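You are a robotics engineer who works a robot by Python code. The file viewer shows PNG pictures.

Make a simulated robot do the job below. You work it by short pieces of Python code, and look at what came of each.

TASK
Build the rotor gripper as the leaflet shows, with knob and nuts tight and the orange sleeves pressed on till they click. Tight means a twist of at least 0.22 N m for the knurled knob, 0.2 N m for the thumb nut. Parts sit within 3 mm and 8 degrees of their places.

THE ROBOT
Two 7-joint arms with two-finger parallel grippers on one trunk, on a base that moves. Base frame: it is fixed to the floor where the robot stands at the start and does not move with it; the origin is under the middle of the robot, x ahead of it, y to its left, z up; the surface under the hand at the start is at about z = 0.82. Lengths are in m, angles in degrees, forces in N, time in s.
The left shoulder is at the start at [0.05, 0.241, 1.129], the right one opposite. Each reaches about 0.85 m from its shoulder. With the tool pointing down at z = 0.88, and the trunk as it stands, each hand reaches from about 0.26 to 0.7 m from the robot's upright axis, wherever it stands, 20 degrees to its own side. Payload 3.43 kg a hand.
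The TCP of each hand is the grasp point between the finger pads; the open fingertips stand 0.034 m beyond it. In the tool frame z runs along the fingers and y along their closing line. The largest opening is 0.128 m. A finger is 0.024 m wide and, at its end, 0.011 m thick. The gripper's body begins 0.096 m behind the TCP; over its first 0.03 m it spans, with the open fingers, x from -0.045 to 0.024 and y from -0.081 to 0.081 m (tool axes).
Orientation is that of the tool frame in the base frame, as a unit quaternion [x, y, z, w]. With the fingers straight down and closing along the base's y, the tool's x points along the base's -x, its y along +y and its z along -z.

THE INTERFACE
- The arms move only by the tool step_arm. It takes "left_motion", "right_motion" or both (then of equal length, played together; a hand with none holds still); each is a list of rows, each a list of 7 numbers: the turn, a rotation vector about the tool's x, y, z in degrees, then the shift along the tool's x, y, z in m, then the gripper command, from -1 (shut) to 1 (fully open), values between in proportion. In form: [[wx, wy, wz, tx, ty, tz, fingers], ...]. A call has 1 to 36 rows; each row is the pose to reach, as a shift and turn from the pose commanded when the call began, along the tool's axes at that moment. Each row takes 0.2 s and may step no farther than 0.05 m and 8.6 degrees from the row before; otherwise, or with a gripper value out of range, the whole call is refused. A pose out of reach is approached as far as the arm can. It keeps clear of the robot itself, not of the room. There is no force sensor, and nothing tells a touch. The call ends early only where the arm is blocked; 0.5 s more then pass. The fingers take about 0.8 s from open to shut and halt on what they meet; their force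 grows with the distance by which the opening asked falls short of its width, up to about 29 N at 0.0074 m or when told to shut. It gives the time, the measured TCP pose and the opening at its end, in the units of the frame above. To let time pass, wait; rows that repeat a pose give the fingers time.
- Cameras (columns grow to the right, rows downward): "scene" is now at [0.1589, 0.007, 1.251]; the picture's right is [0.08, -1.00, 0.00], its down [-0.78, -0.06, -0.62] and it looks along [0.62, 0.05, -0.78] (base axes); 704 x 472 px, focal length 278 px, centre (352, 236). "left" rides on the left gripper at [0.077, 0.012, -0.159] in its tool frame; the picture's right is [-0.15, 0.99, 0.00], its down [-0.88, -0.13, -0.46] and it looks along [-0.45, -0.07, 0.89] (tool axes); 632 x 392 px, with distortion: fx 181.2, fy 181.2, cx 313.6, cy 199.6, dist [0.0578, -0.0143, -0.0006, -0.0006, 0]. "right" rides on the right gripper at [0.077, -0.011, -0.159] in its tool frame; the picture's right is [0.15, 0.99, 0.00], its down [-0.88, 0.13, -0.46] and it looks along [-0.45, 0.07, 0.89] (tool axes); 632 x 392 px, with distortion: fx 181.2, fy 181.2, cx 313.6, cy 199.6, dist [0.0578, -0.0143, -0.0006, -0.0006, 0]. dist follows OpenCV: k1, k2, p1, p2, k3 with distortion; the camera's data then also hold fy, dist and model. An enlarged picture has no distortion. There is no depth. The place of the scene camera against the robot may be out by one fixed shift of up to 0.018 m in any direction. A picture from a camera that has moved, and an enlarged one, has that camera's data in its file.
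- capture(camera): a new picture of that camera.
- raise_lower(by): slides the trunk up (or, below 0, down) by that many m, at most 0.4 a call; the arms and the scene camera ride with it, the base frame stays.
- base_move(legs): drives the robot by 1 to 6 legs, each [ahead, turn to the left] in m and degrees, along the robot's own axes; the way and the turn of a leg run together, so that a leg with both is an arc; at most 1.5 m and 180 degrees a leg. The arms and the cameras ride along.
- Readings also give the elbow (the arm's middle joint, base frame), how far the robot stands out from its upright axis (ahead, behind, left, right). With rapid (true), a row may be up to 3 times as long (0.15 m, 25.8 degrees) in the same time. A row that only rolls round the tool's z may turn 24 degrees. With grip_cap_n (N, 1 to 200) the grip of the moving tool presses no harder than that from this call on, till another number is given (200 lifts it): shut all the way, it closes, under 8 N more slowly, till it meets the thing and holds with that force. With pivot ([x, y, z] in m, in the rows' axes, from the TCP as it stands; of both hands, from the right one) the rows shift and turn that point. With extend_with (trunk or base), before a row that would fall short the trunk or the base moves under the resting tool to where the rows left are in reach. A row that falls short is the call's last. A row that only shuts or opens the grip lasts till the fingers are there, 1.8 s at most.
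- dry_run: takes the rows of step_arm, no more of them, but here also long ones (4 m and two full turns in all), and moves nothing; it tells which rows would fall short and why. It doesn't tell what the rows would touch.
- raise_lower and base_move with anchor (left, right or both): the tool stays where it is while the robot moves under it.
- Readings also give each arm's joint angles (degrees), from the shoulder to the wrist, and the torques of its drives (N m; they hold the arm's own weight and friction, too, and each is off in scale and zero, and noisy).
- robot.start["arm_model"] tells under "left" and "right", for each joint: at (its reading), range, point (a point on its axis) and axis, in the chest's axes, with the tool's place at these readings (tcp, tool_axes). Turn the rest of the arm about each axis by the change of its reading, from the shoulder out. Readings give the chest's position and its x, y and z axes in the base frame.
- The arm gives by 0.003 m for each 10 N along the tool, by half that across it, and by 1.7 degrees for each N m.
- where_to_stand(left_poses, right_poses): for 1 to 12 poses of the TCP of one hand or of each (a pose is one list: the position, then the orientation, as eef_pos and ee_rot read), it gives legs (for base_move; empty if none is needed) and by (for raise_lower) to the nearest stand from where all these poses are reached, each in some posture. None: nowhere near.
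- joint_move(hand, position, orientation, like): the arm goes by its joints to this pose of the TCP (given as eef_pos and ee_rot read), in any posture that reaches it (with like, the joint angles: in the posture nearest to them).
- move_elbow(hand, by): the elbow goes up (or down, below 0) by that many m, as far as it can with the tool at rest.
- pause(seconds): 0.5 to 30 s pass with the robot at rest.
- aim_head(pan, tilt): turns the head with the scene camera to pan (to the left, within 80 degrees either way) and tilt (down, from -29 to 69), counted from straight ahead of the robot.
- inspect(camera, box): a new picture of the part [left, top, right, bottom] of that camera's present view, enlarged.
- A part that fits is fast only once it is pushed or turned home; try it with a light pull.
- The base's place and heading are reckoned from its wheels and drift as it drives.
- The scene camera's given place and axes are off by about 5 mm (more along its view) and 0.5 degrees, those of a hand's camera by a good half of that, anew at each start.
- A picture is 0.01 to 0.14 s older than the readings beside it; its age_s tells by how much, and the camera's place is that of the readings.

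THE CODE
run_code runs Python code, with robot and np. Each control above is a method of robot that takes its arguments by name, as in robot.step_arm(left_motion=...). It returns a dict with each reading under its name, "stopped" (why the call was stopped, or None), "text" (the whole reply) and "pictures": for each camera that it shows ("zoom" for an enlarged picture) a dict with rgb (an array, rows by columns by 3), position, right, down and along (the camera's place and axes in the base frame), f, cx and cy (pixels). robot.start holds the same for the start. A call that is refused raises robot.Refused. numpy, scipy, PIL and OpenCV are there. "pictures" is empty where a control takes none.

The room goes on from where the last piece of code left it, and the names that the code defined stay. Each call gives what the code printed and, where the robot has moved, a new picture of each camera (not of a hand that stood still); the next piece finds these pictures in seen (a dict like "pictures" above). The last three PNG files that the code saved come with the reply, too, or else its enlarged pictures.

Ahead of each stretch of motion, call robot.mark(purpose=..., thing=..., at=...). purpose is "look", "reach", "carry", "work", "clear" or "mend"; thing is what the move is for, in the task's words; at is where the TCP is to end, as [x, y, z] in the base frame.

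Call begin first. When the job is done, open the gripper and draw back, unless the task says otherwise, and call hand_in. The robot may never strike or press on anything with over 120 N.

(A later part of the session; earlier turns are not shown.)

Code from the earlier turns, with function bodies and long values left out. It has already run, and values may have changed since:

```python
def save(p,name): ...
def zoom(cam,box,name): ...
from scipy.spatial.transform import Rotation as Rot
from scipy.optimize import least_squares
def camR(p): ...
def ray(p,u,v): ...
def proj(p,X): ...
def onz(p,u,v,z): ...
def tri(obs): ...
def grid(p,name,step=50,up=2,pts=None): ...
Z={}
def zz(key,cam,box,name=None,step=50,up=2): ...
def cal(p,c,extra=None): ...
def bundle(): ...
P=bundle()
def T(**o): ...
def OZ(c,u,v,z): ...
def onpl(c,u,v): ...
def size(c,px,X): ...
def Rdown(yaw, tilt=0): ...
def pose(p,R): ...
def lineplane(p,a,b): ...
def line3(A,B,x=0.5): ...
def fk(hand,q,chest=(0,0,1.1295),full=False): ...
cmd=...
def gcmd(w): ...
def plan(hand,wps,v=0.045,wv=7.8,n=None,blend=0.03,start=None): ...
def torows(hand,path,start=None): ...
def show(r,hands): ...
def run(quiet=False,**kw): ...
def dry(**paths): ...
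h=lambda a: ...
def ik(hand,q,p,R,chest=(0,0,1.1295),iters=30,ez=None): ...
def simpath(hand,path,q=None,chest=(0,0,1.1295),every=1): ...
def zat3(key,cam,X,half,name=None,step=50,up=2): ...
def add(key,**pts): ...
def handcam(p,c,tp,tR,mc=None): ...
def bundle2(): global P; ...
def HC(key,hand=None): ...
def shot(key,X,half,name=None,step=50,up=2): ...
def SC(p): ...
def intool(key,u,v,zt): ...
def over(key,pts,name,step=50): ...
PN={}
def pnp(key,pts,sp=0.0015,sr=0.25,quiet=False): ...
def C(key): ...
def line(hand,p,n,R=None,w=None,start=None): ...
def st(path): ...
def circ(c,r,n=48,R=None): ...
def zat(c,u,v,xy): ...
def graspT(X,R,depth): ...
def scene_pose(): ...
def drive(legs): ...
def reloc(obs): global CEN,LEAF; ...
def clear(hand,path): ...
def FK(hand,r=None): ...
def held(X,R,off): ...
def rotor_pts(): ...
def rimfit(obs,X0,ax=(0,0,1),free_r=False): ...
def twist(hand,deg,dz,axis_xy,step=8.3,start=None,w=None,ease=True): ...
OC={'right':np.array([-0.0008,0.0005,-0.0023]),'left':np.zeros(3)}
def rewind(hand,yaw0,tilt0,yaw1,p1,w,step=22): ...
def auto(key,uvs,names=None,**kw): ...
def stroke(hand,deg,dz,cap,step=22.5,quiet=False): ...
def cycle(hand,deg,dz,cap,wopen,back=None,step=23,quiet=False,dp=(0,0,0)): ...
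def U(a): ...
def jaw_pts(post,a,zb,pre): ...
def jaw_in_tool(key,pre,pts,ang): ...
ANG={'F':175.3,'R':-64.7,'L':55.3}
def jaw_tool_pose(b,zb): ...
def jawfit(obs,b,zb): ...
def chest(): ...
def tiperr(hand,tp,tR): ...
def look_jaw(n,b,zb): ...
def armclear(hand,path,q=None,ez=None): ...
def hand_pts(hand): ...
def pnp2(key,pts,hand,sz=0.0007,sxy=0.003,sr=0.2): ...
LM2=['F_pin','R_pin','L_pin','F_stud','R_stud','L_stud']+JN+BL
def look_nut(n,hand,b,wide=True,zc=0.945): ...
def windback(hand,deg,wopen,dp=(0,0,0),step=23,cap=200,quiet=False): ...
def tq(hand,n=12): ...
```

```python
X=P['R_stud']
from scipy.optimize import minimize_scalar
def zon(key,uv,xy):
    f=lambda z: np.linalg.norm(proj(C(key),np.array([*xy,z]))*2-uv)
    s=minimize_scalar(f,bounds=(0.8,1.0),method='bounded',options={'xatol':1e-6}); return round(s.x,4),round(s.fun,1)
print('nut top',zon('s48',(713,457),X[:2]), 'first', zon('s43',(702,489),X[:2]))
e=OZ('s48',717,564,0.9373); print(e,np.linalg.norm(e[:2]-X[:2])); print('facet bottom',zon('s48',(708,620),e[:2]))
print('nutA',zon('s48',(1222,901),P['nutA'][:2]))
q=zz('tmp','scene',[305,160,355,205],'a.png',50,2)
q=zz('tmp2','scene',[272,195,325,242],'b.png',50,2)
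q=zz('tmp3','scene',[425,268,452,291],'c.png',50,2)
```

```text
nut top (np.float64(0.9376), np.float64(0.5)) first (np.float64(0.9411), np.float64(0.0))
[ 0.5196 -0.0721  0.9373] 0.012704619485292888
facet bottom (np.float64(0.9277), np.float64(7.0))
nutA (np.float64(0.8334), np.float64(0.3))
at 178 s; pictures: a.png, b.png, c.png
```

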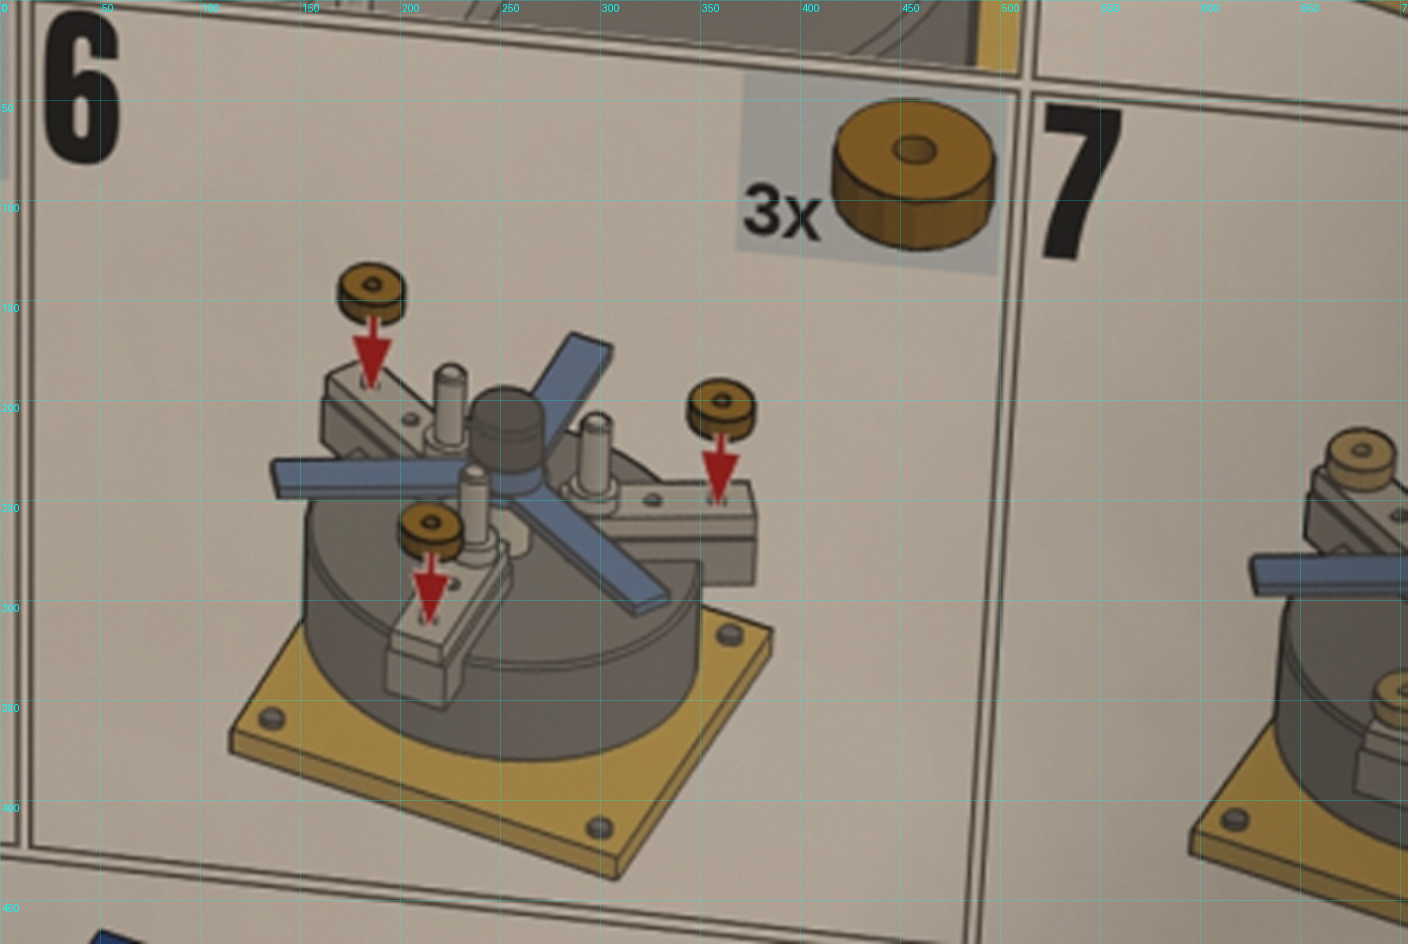

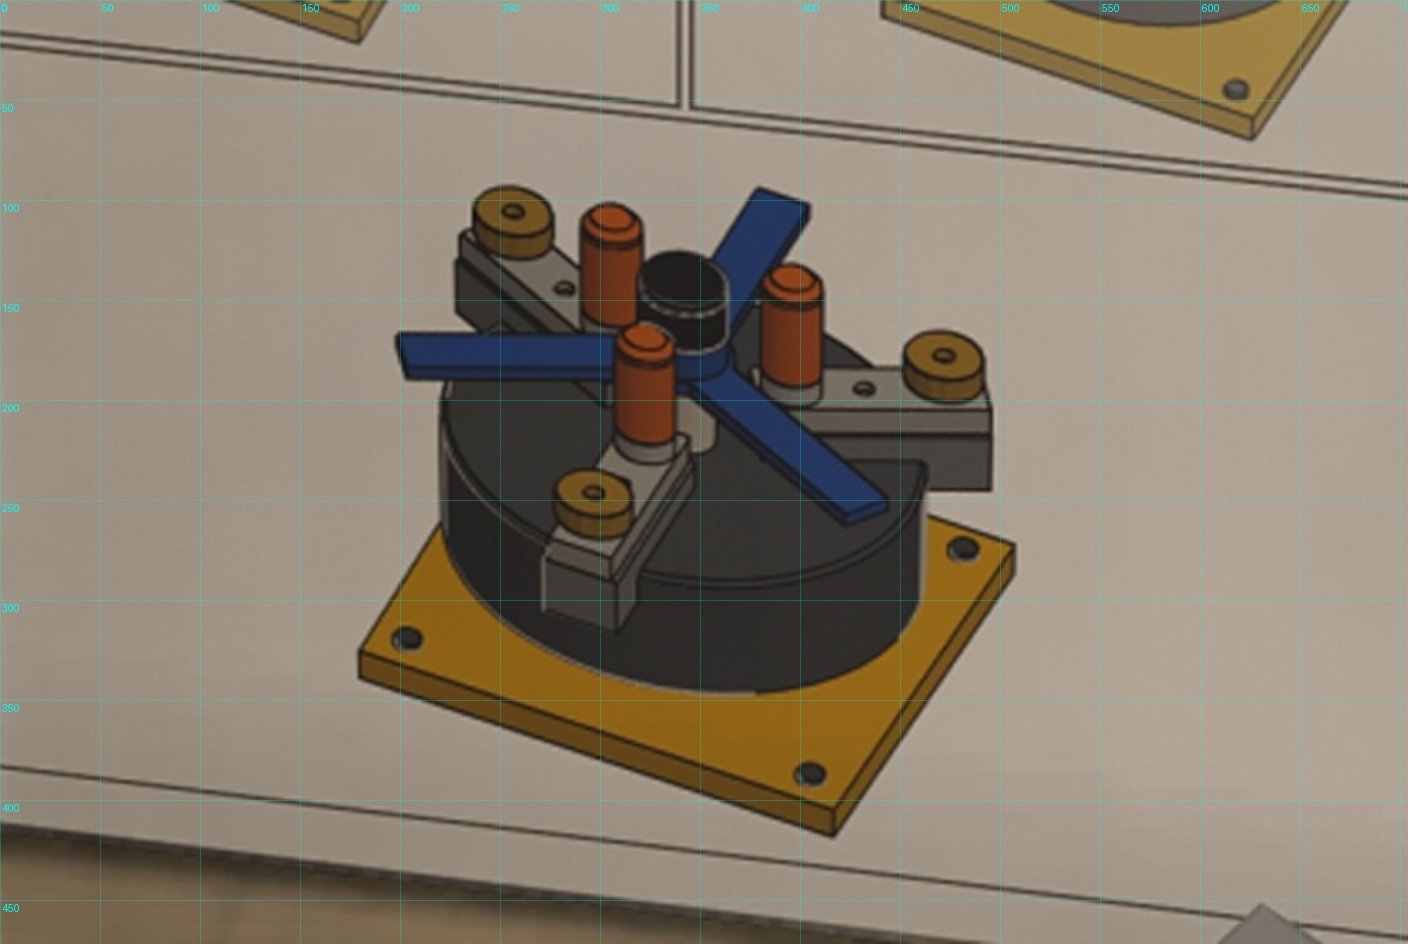

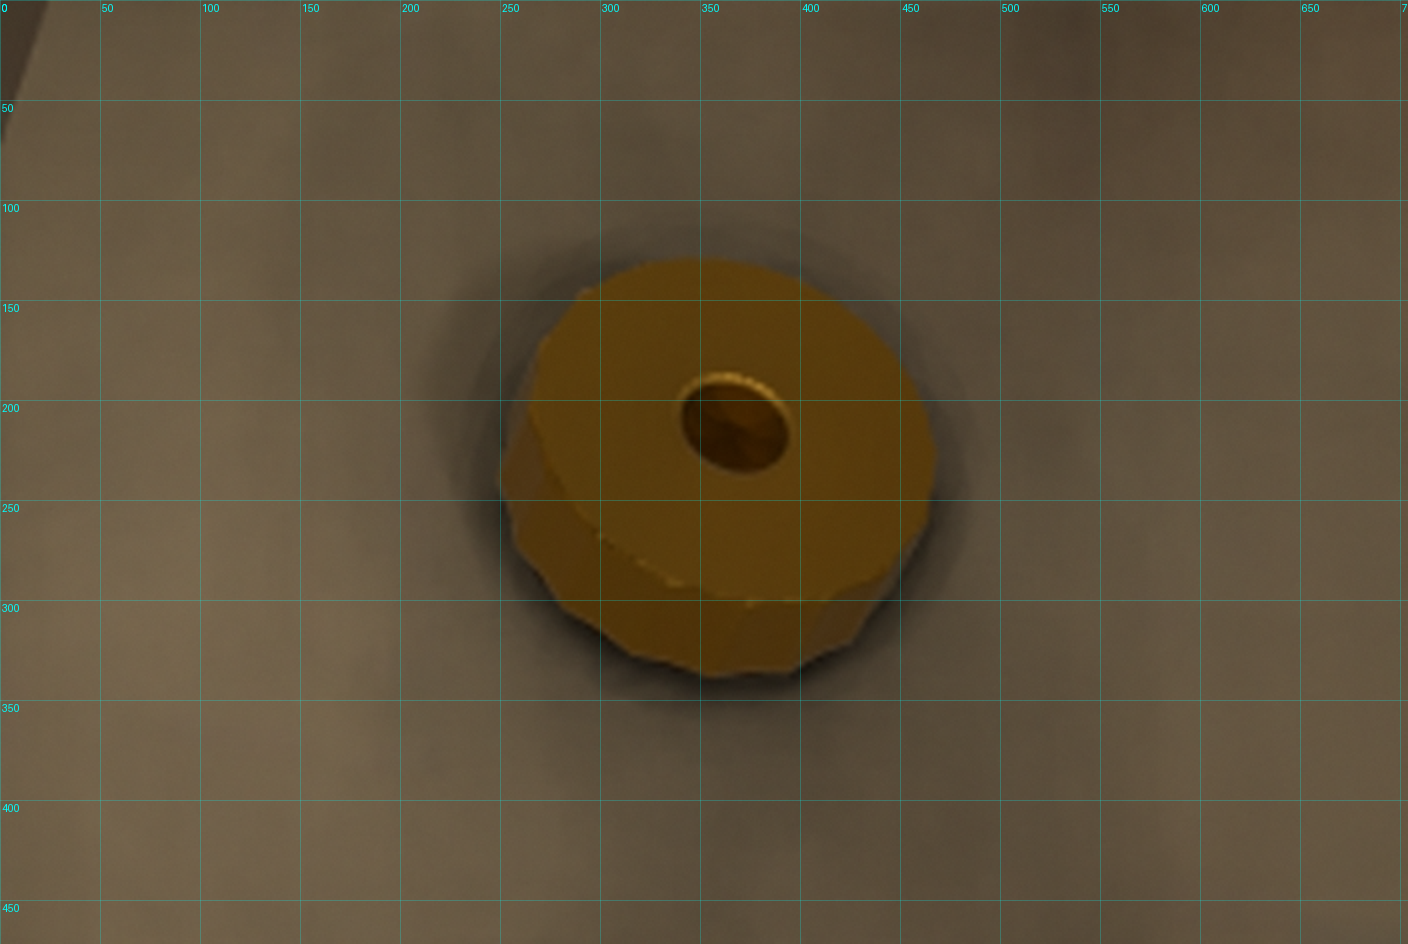

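```python
def tighten(hand,steps=(14,12,12),cap=200):
    c=cmd[hand]; out=[]
    for i,d in enumerate(steps):
        c=cmd[hand]; pr=[(c['p'],c['R'],0.0)] if i==0 else []
        pr+=twist(hand,d,0,c['p'][:2],step=4.5,start=st(pr) if pr else None,ease=False)
        r=run(**{hand:pr},grip_cap_n=cap,quiet=True); out.append(r[hand+'_joint torques'][6])
        print('t',r['t'] if 't' in r else '', 'j7',r[hand+'_joint angles'][6],'tq7',out[-1],'open',r[hand+'_opening'])
    return r
r=tighten('right')
shot('s49',[*P['R_stud'][:2],0.935],40); over('s49',LM2,'b.png')
shot('r49b',[*P['R_stud'][:2],0.935],53); over('r49b',LM2,'c.png')
```

```text
t 180.0 j7 88.3 tq7 0.4 open 0.0249
t 180.9 j7 100.3 tq7 0.29 open 0.0249
t 181.8 j7 112.1 tq7 0.29 open 0.0246
at 182 s; pictures: scene, right, b.png, c.png
```

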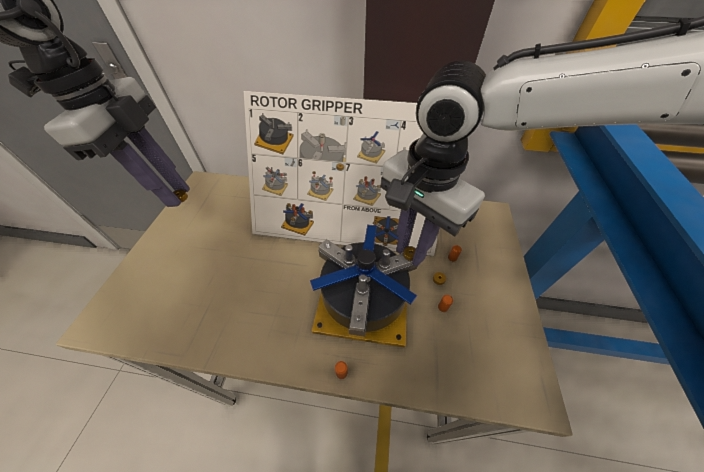

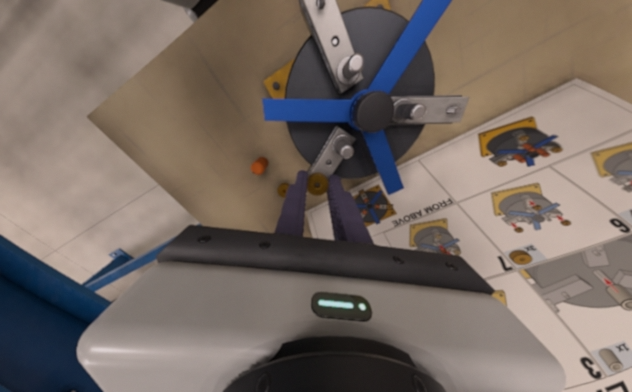

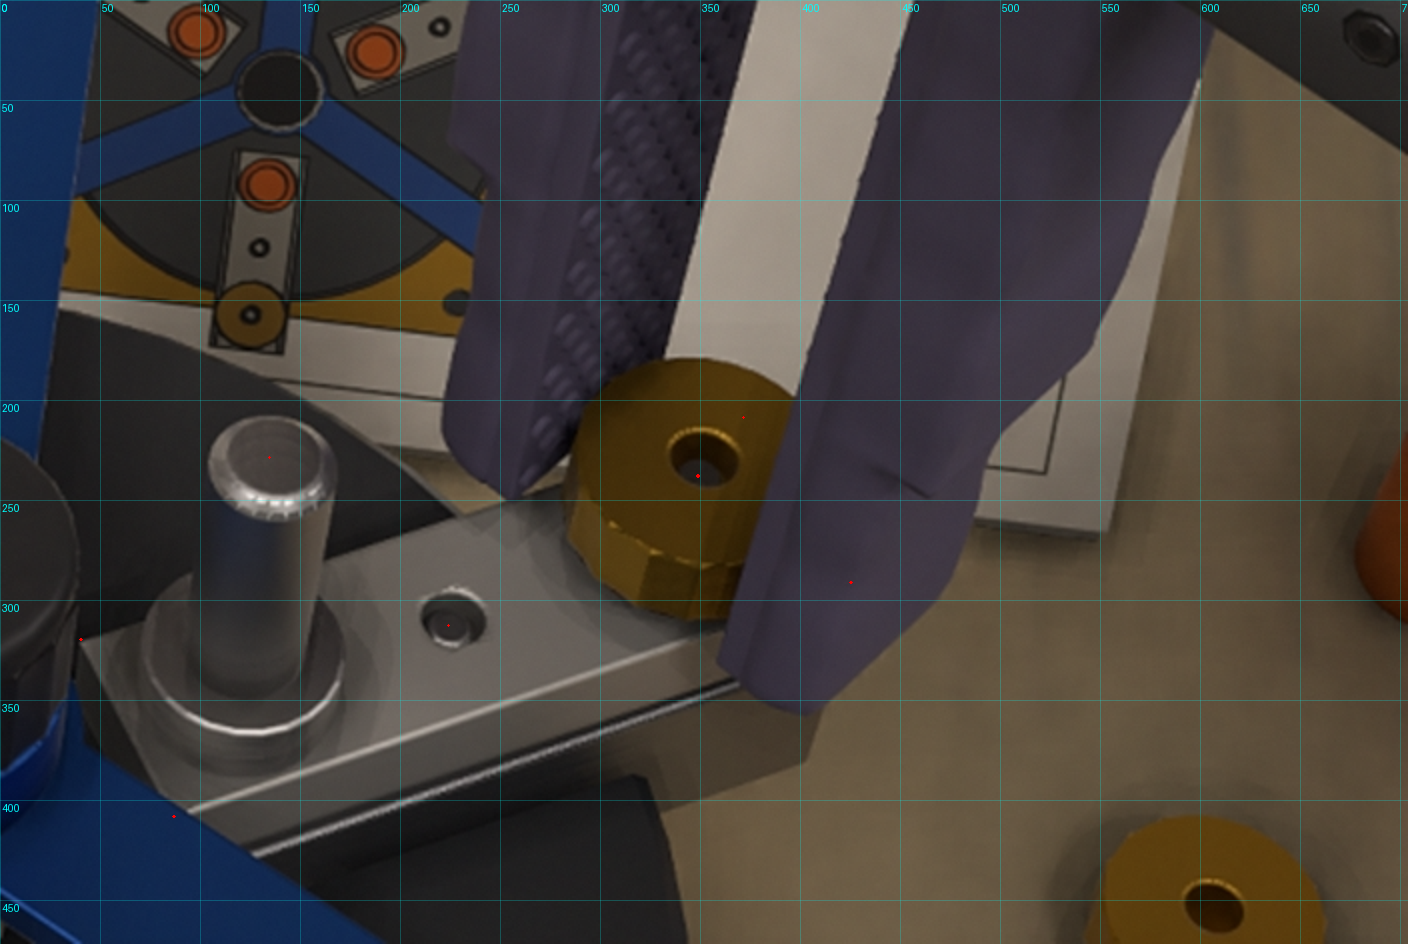

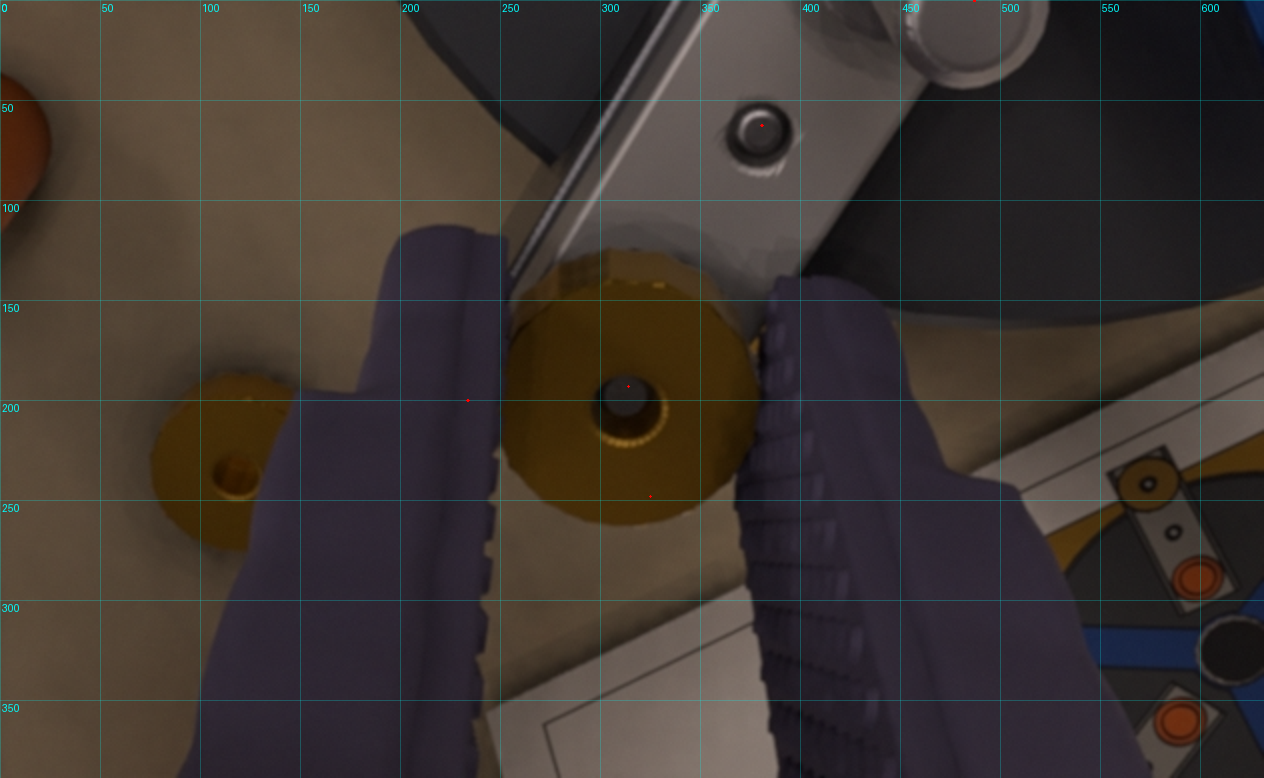

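```python
cl=cmd['left']
shot('l50',cl['p']+cl['R'].apply([0,0,0.026]),53,'a.png')
shot('s50',P['nutA'],58); over('s50',['nutA','slA','slB'],'b.png')
print(intool('l11',634,402,0.024),intool('l11',634,402,0.026))
```

```text
[-0.002  0.     0.024] [-0.0028 -0.0001  0.026 ]
at 182 s; pictures: a.png, b.png
```

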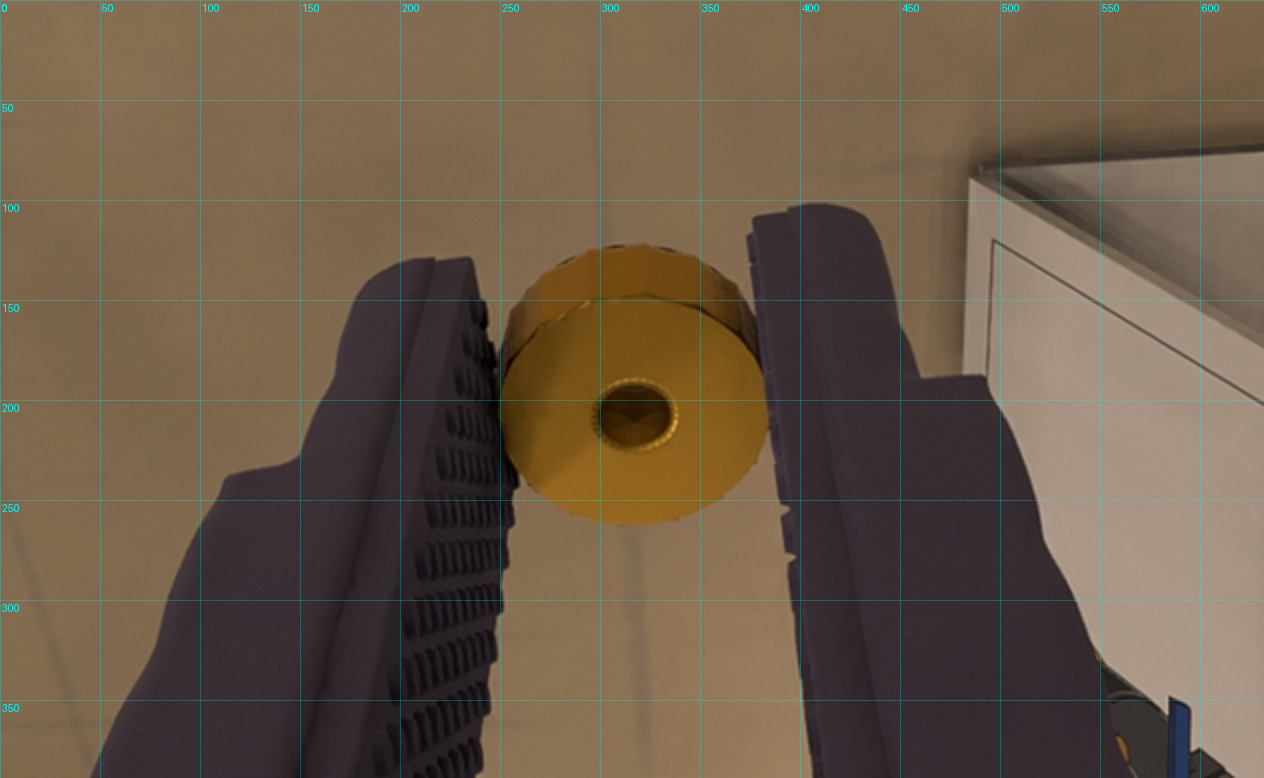

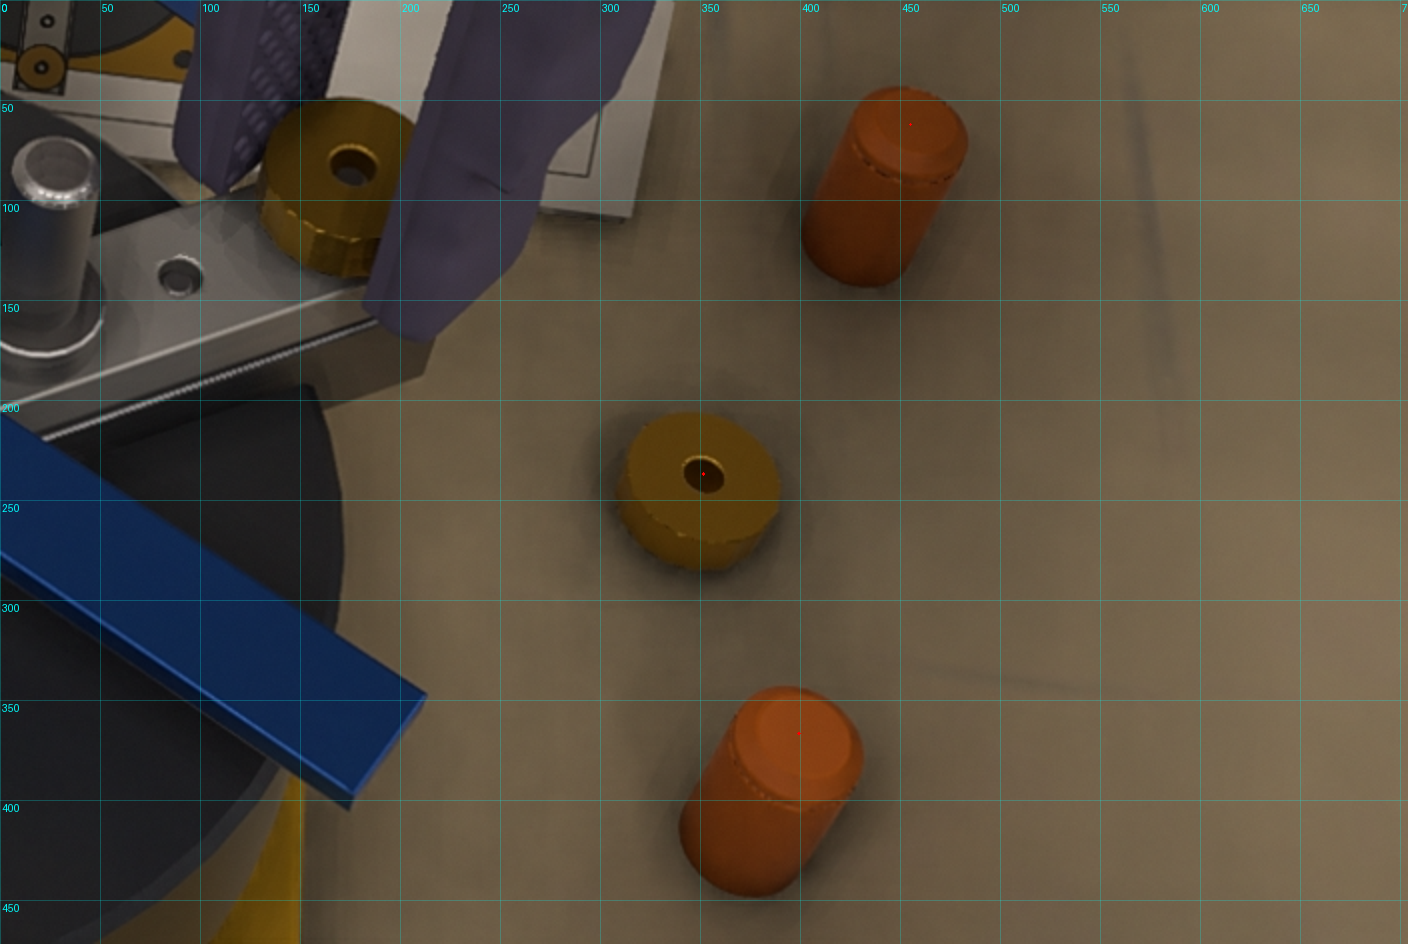

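```python
NC=intool('l50',635,415,0.0235); print(NC)
RL=Rdown(270,10)
pL=held([*P['L_stud'][:2],0.9575],RL,NC)
pl=plan('left',[(pL+[0.0,0.04,0.035],None,None),(pL+[0,0,0.012],None,None),(pL,None,None)],v=0.04,blend=0.02)
c=cmd['right']; RA=Rdown(-40)
gA=np.array([*P['nutA'][:2],0.8335+0.026])-OC['right']
pr=[(c['p'],c['R'],0.04)]
pr+=plan('right',[(c['p']+[0,0,0.028],None,None),([gA[0],gA[1]-0.004,c['p'][2]+0.022],RA,None),(gA+[0,0,0.03],RA,None)],v=0.035,blend=0.012,start=st(pr))
print(len(pl),len(pr))
N=max(len(pl),len(pr)); pl=[(cl['p'],cl['R'],0.0)]*1+plan('left',[(pL+[0.0,0.04,0.035],None,None),(pL+[0,0,0.012],None,None),(pL,None,None)],v=0.04,blend=0.02,n=N-1)
for a,b in zip(pl,pr): print(a[0].round(3),b[0].round(3))
print(armclear('right',pr),clear('right',pr),armclear('left',pl),clear('left',pl))
tw=twist('left',300,0,P['L_stud'][:2],start=st(pl)); print(armclear('left',pl+tw),clear('left',tw))
dry(left=pl,right=pr)
```

```text
[-0.0019  0.0001  0.0235]
10 9
[0.589 0.35  1.02 ] [ 0.532 -0.073  0.963]
[0.586 0.334 1.02 ] [ 0.532 -0.073  0.976]
[0.579 0.303 1.019] [ 0.534 -0.084  0.99 ]
[0.572 0.263 1.018] [ 0.54  -0.116  0.988]
[0.564 0.223 1.017] [ 0.546 -0.148  0.984]
[0.556 0.184 1.017] [ 0.547 -0.153  0.958]
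[0.549 0.144 1.016] [ 0.547 -0.152  0.925]
[0.544 0.107 1.006] [ 0.547 -0.151  0.903]
[0.544 0.086 0.991] [ 0.547 -0.15   0.892]
(np.float64(0.103), array([  97.,   31., -116.,   94.,   95.,  -67.,  101.]), array([ 0.397, -0.383,  1.244])) (np.float64(0.035), np.float64(0.152)) (np.float64(0.489), array([ 109.,   27., -117.,   96.,  -68.,   62.,  150.]), array([0.394, 0.366, 1.306])) (np.float64(0.09), np.float64(0.438))
(np.float64(0.399), array([ 100.,   29., -103.,  104.,  -91.,   73., -135.]), array([0.399, 0.377, 1.264])) (np.float64(0.084), np.float64(0.321))
every row is in reach
at 182 s; pictures: scene
```

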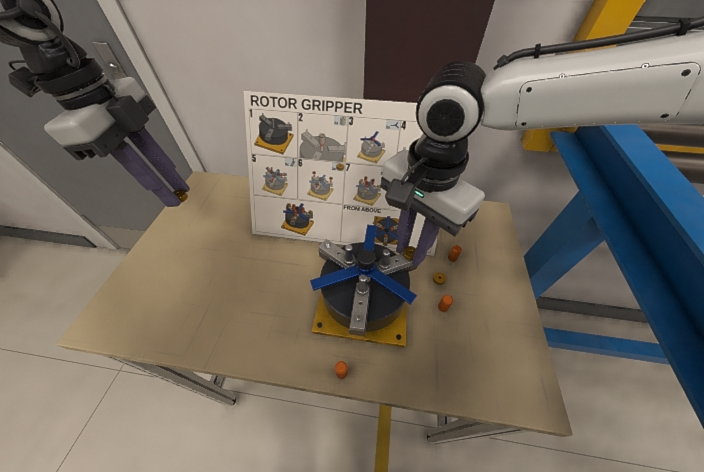

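```python
pr=[(c['p'],c['R'],0.04)]
pr+=plan('right',[(c['p']+[0,0,0.028],None,None),([gA[0],gA[1]-0.004,c['p'][2]+0.022],RA,None),(gA+[0,0,0.026],RA,None)],v=0.035,blend=0.012,start=st(pr),n=11)
pl=[(cl['p'],cl['R'],0.0)]+plan('left',[(pL+[0.0,0.04,0.035],None,None),(pL+[0,0,0.012],None,None),(pL,None,None)],v=0.04,blend=0.02,n=11)
robot.mark(purpose='carry',thing='thumb nut (left hand to the left stud; right hand reaches for the next nut)',at=pL.round(4).tolist())
r=run(left=pl,right=pr,grip_cap_n=200)
shot('r51',P['nutA'],70); over('r51',['nutA','slA','slB']+LM2,'a.png')
shot('s51',[*P['L_stud'][:2],0.945],58); over('s51',LM2,'b.png')
shot('l51',P['L_stud']-0.05*U(ANG['L'])+[0,0,-0.01],125); over('l51',LM2,'c.png')
```

```text
t 185.1 stopped None
left cmd [0.5444 0.082  0.9803] read [0.5448 0.0822 0.9796] dR [-0.01  0.1  -0.08] open 0.0247 
   q [109.1, 26.7, -117.3, 95.8, -68.8, 62.0, 150.3] tq [15.38, 1.05, 4.77, -1.36, -0.13, -0.26, -0.02] elbow [0.3919, 0.3657, 1.3091] chest [0.0726, 0.001, 1.2217]
right cmd [ 0.5473 -0.1502  0.888 ] read [ 0.5483 -0.1511  0.8845] dR [ 0.11 -0.04  0.24] open 0.0392 
   q [95.5, 30.5, -116.1, 93.6, 93.5, -66.6, 101.5] tq [15.72, -0.35, 5.74, -0.53, 0.0, 0.05, 0.14] elbow [0.3982, -0.3789, 1.243] chest [0.0726, 0.001, 1.2217]
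at 185 s; pictures: scene, right, left, a.png, b.png, c.png
```

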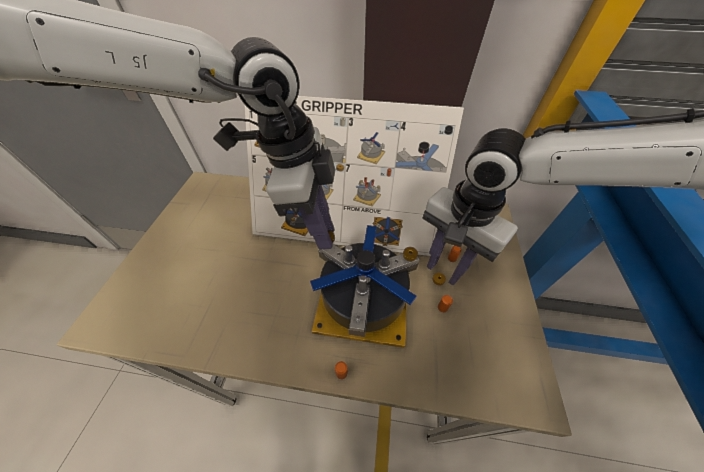

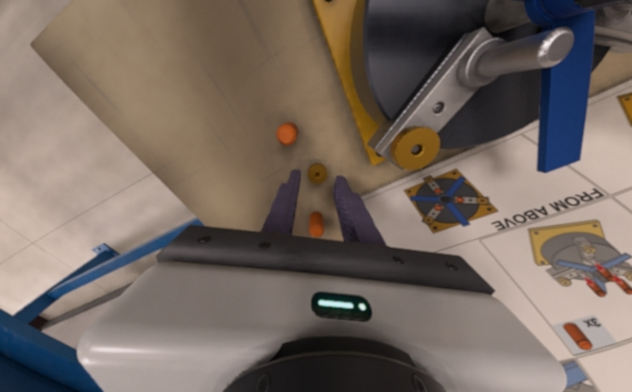

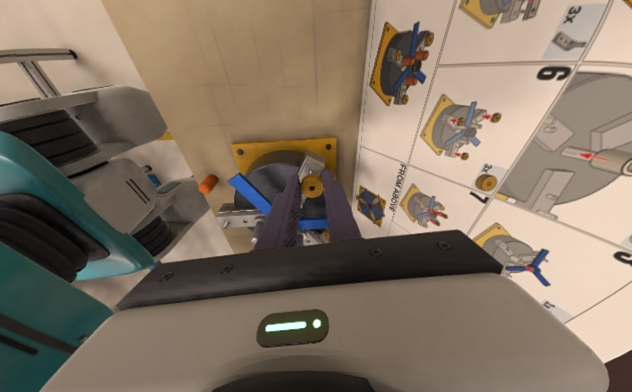

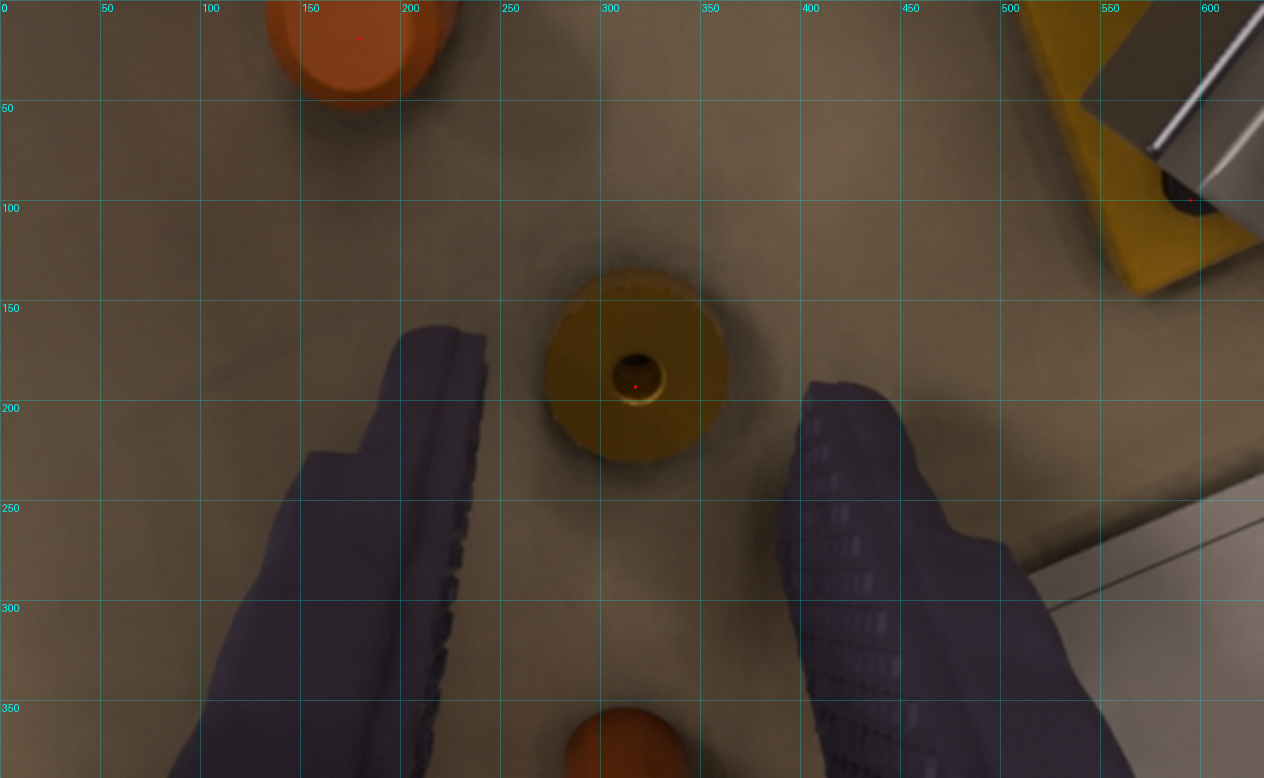

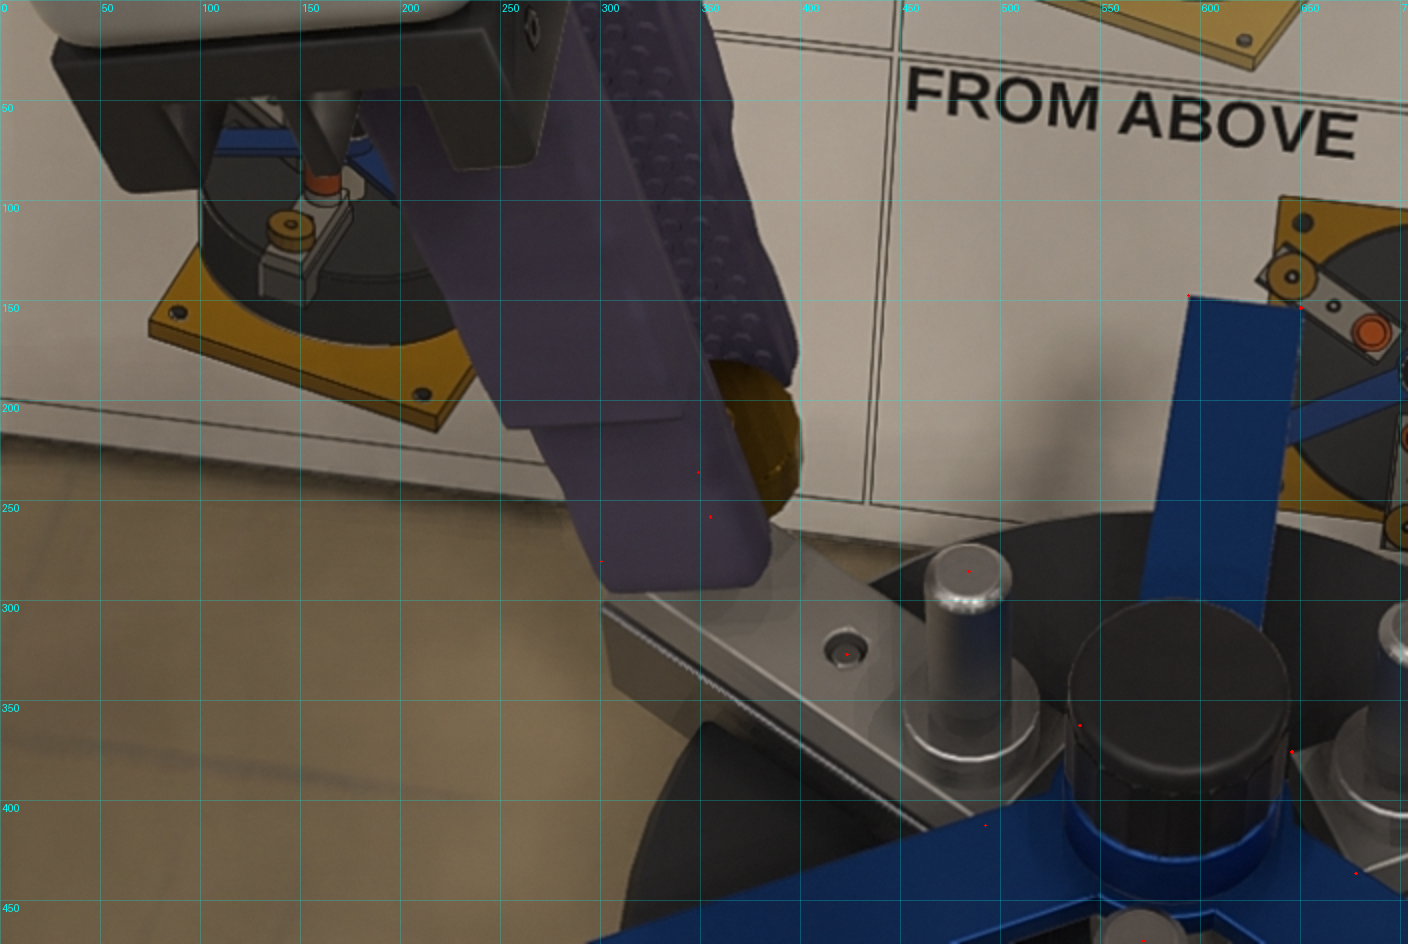

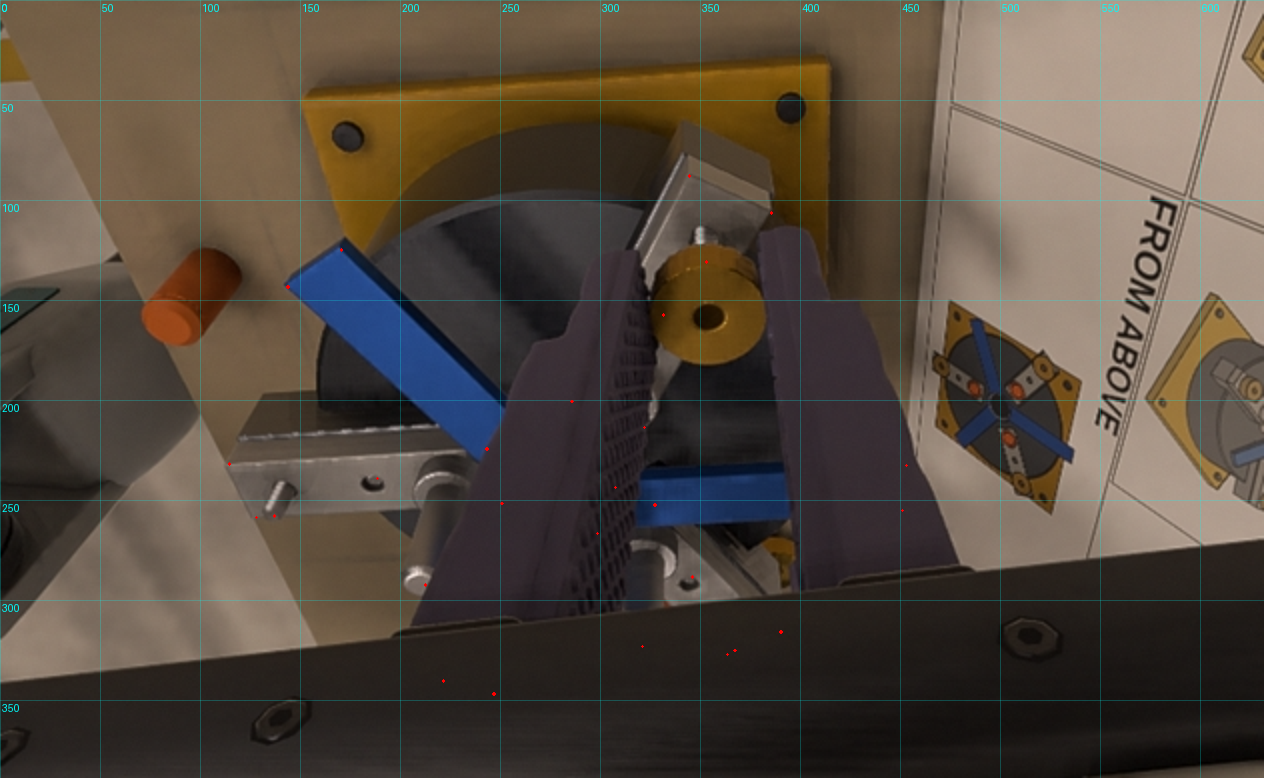

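```python
shot('l51b',[*P['L_stud'][:2],0.935],53); over('l51b',LM2,'a.png')
shot('l51c',P['JF_h1']+[0.0,0.03,0.01],53); over('l51c',LM2,'b.png')
shot('s51b',[*P['L_stud'][:2],0.945],35); over('s51b',LM2,'c.png')
print(OZ('r51',639,379,0.8335), P['nutA'])
```

```text
[ 0.5464 -0.1484  0.8335] [ 0.5473 -0.1496  0.833 ]
at 185 s; pictures: a.png, b.png, c.png
```

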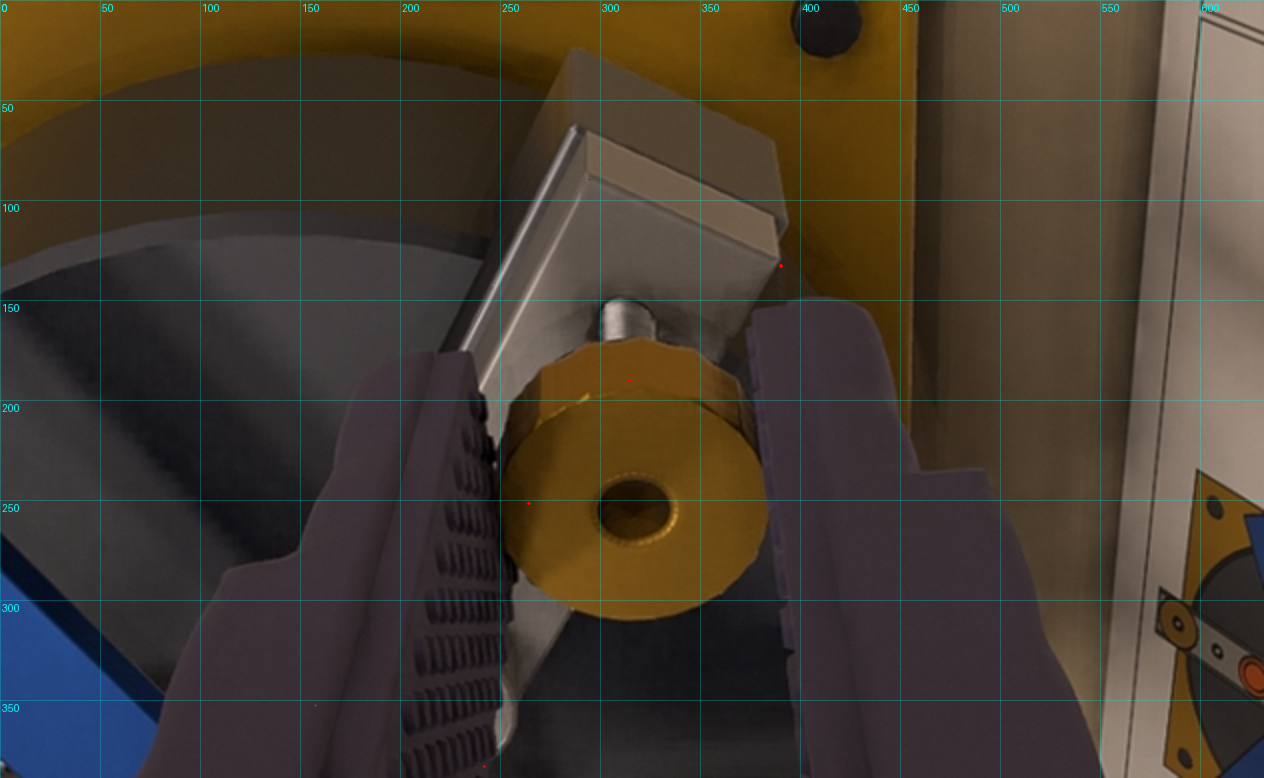

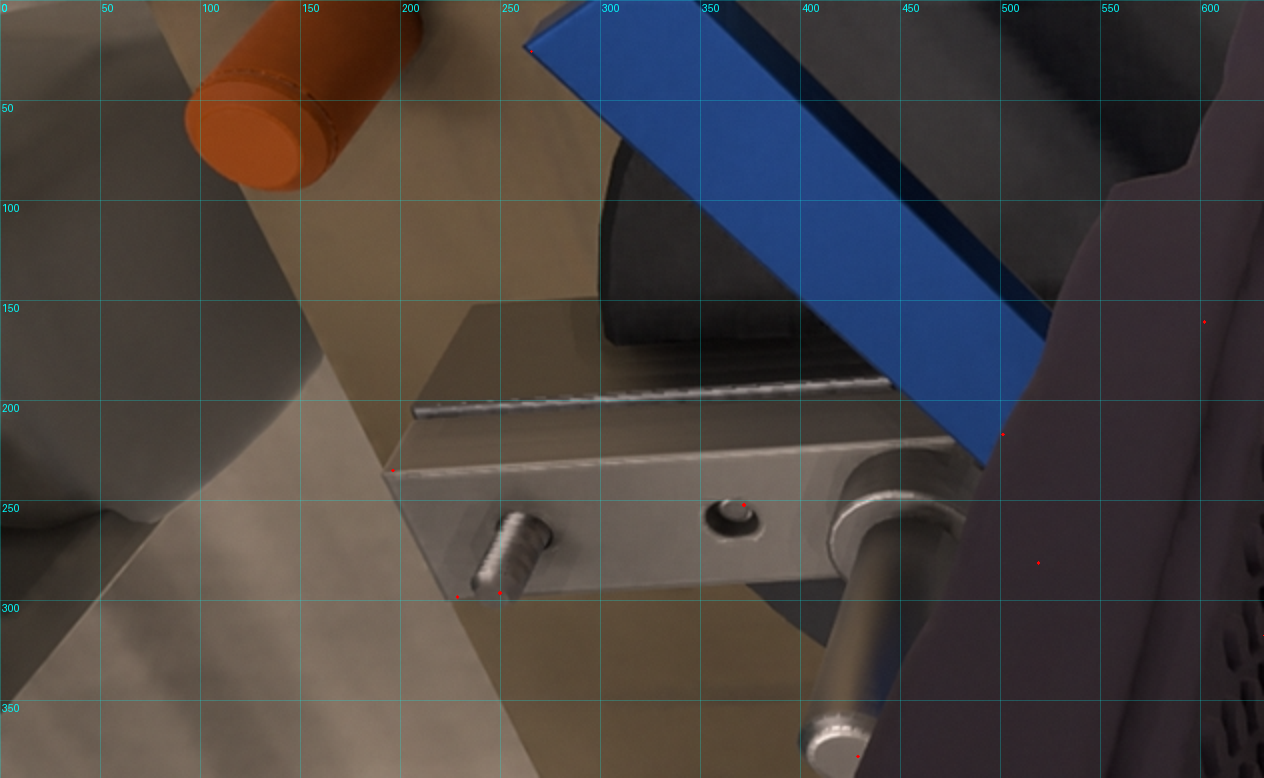

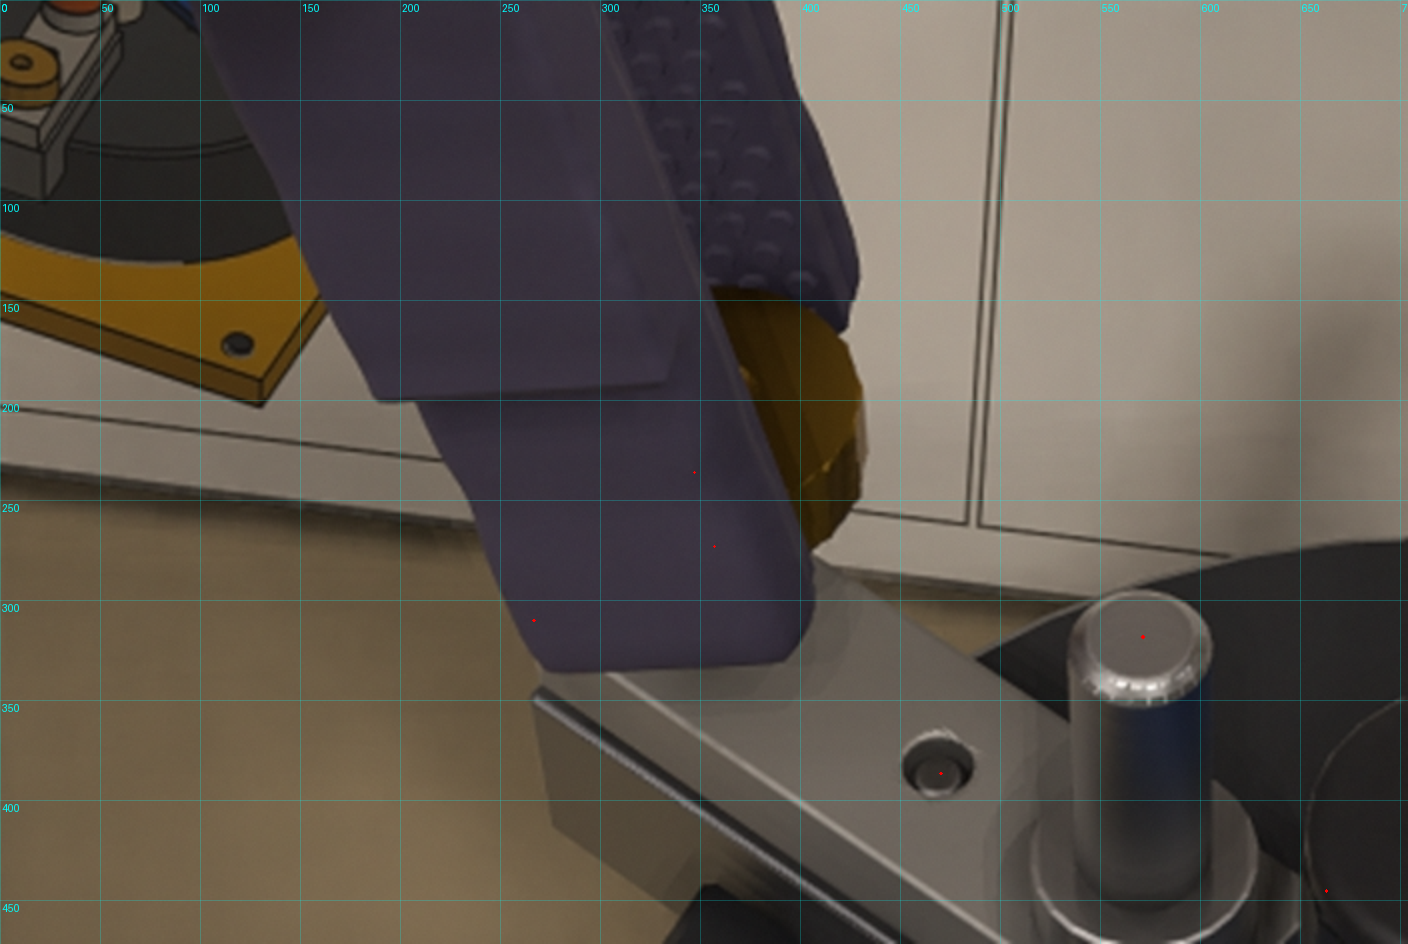

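```python
def mpnp(obs,sp=0.003,sr=0.4,off=(0,0,0)):
    keys=list(obs); p0=Z[keys[0]]
    def pose_(x): return p0['cp']+x[:3],Rot.from_rotvec(x[3:])*p0['cR']
    def res(x):
        o=[]
        for k in keys:
            X=np.array([P[n] for n in obs[k]]); uv=np.array(list(obs[k].values()))/2
            o.append(((np.atleast_2d(proj(handcam(Z[k],k[0],*pose_(x)),X))-uv)/(Z[k]['f']/1000*1.2)).ravel())
        return np.r_[np.concatenate(o),(x[:3]-off)/sp,x[3:]/np.radians(sr)]
    s=least_squares(res,np.zeros(6),x_scale=0.001,loss='soft_l1')
    for k in keys: PN[k]=pose_(s.x)
    print('tool off cmd mm',(s.x[:3]*1000).round(2),'deg',np.degrees(s.x[3:]).round(2),'res',s.fun[:-6].round(1).tolist()); return pose_(s.x)
def discfit(rims,ctrs,X0,r=0.0127):
    def res(x):
        o=[np.linalg.norm(OZ(k,u,v,x[2])[:2]-x[:2])-r for k,L in rims.items() for u,v in L]
        for k,(u,v) in ctrs.items(): o+=list((OZ(k,u,v,x[2])[:2]-x[:2])*1.5)
        return np.array(o)*1000
    s=least_squares(res,np.array(X0,float),x_scale=0.001); print(s.x.round(4),s.fun.round(2)); return s.x
mpnp({'l51b':{'JL_op':(588,176),'JL_om':(780,259),'JL_h2':(628,322)},'l51c':{'JF_om':(384,473),'JF_op':(448,600),'F_stud':(494,592),'JF_h1':(735,520),'JF_post':(842,759),'bl_ap':(526,47),'slF':(243,152)},'l51':{'scrL':(348,137),'JR_h1':(689,583),'bl_am':(339,247)}})
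X=discfit({'s51b':[(720,286),(790,299),(845,340),(863,395),(826,468),(803,485)]},{'l51b':(636,509)},[*P['L_stud'][:2],0.957])
print('err mm',(X[:2]-P['L_stud'][:2])*1000, 'by tool', PN['l51b'][0]+PN['l51b'][1].apply(NC))
```

```text
tool off cmd mm [-0.32 -1.   -0.12] deg [ 0.3  -0.37  0.11] res [0.1, -1.1, -0.0, 0.6, -0.4, 0.4, -0.1, -0.1, 0.0, 0.1, -0.9, 1.3, -1.5, -0.5, 4.3, -0.6, -0.2, -0.0, 3.6, -3.5, -0.8, 0.2, 0.7, 0.3, 0.2, 0.4]
[0.5443 0.0743 0.9559] [-0.1  -0.15 -0.03  0.06 -0.07 -0.12  0.09 -0.1 ]
err mm [-0.1736 -1.7838] by tool [0.5443 0.0752 0.9573]
at 185 s; pictures: none, as the robot has not moved
```

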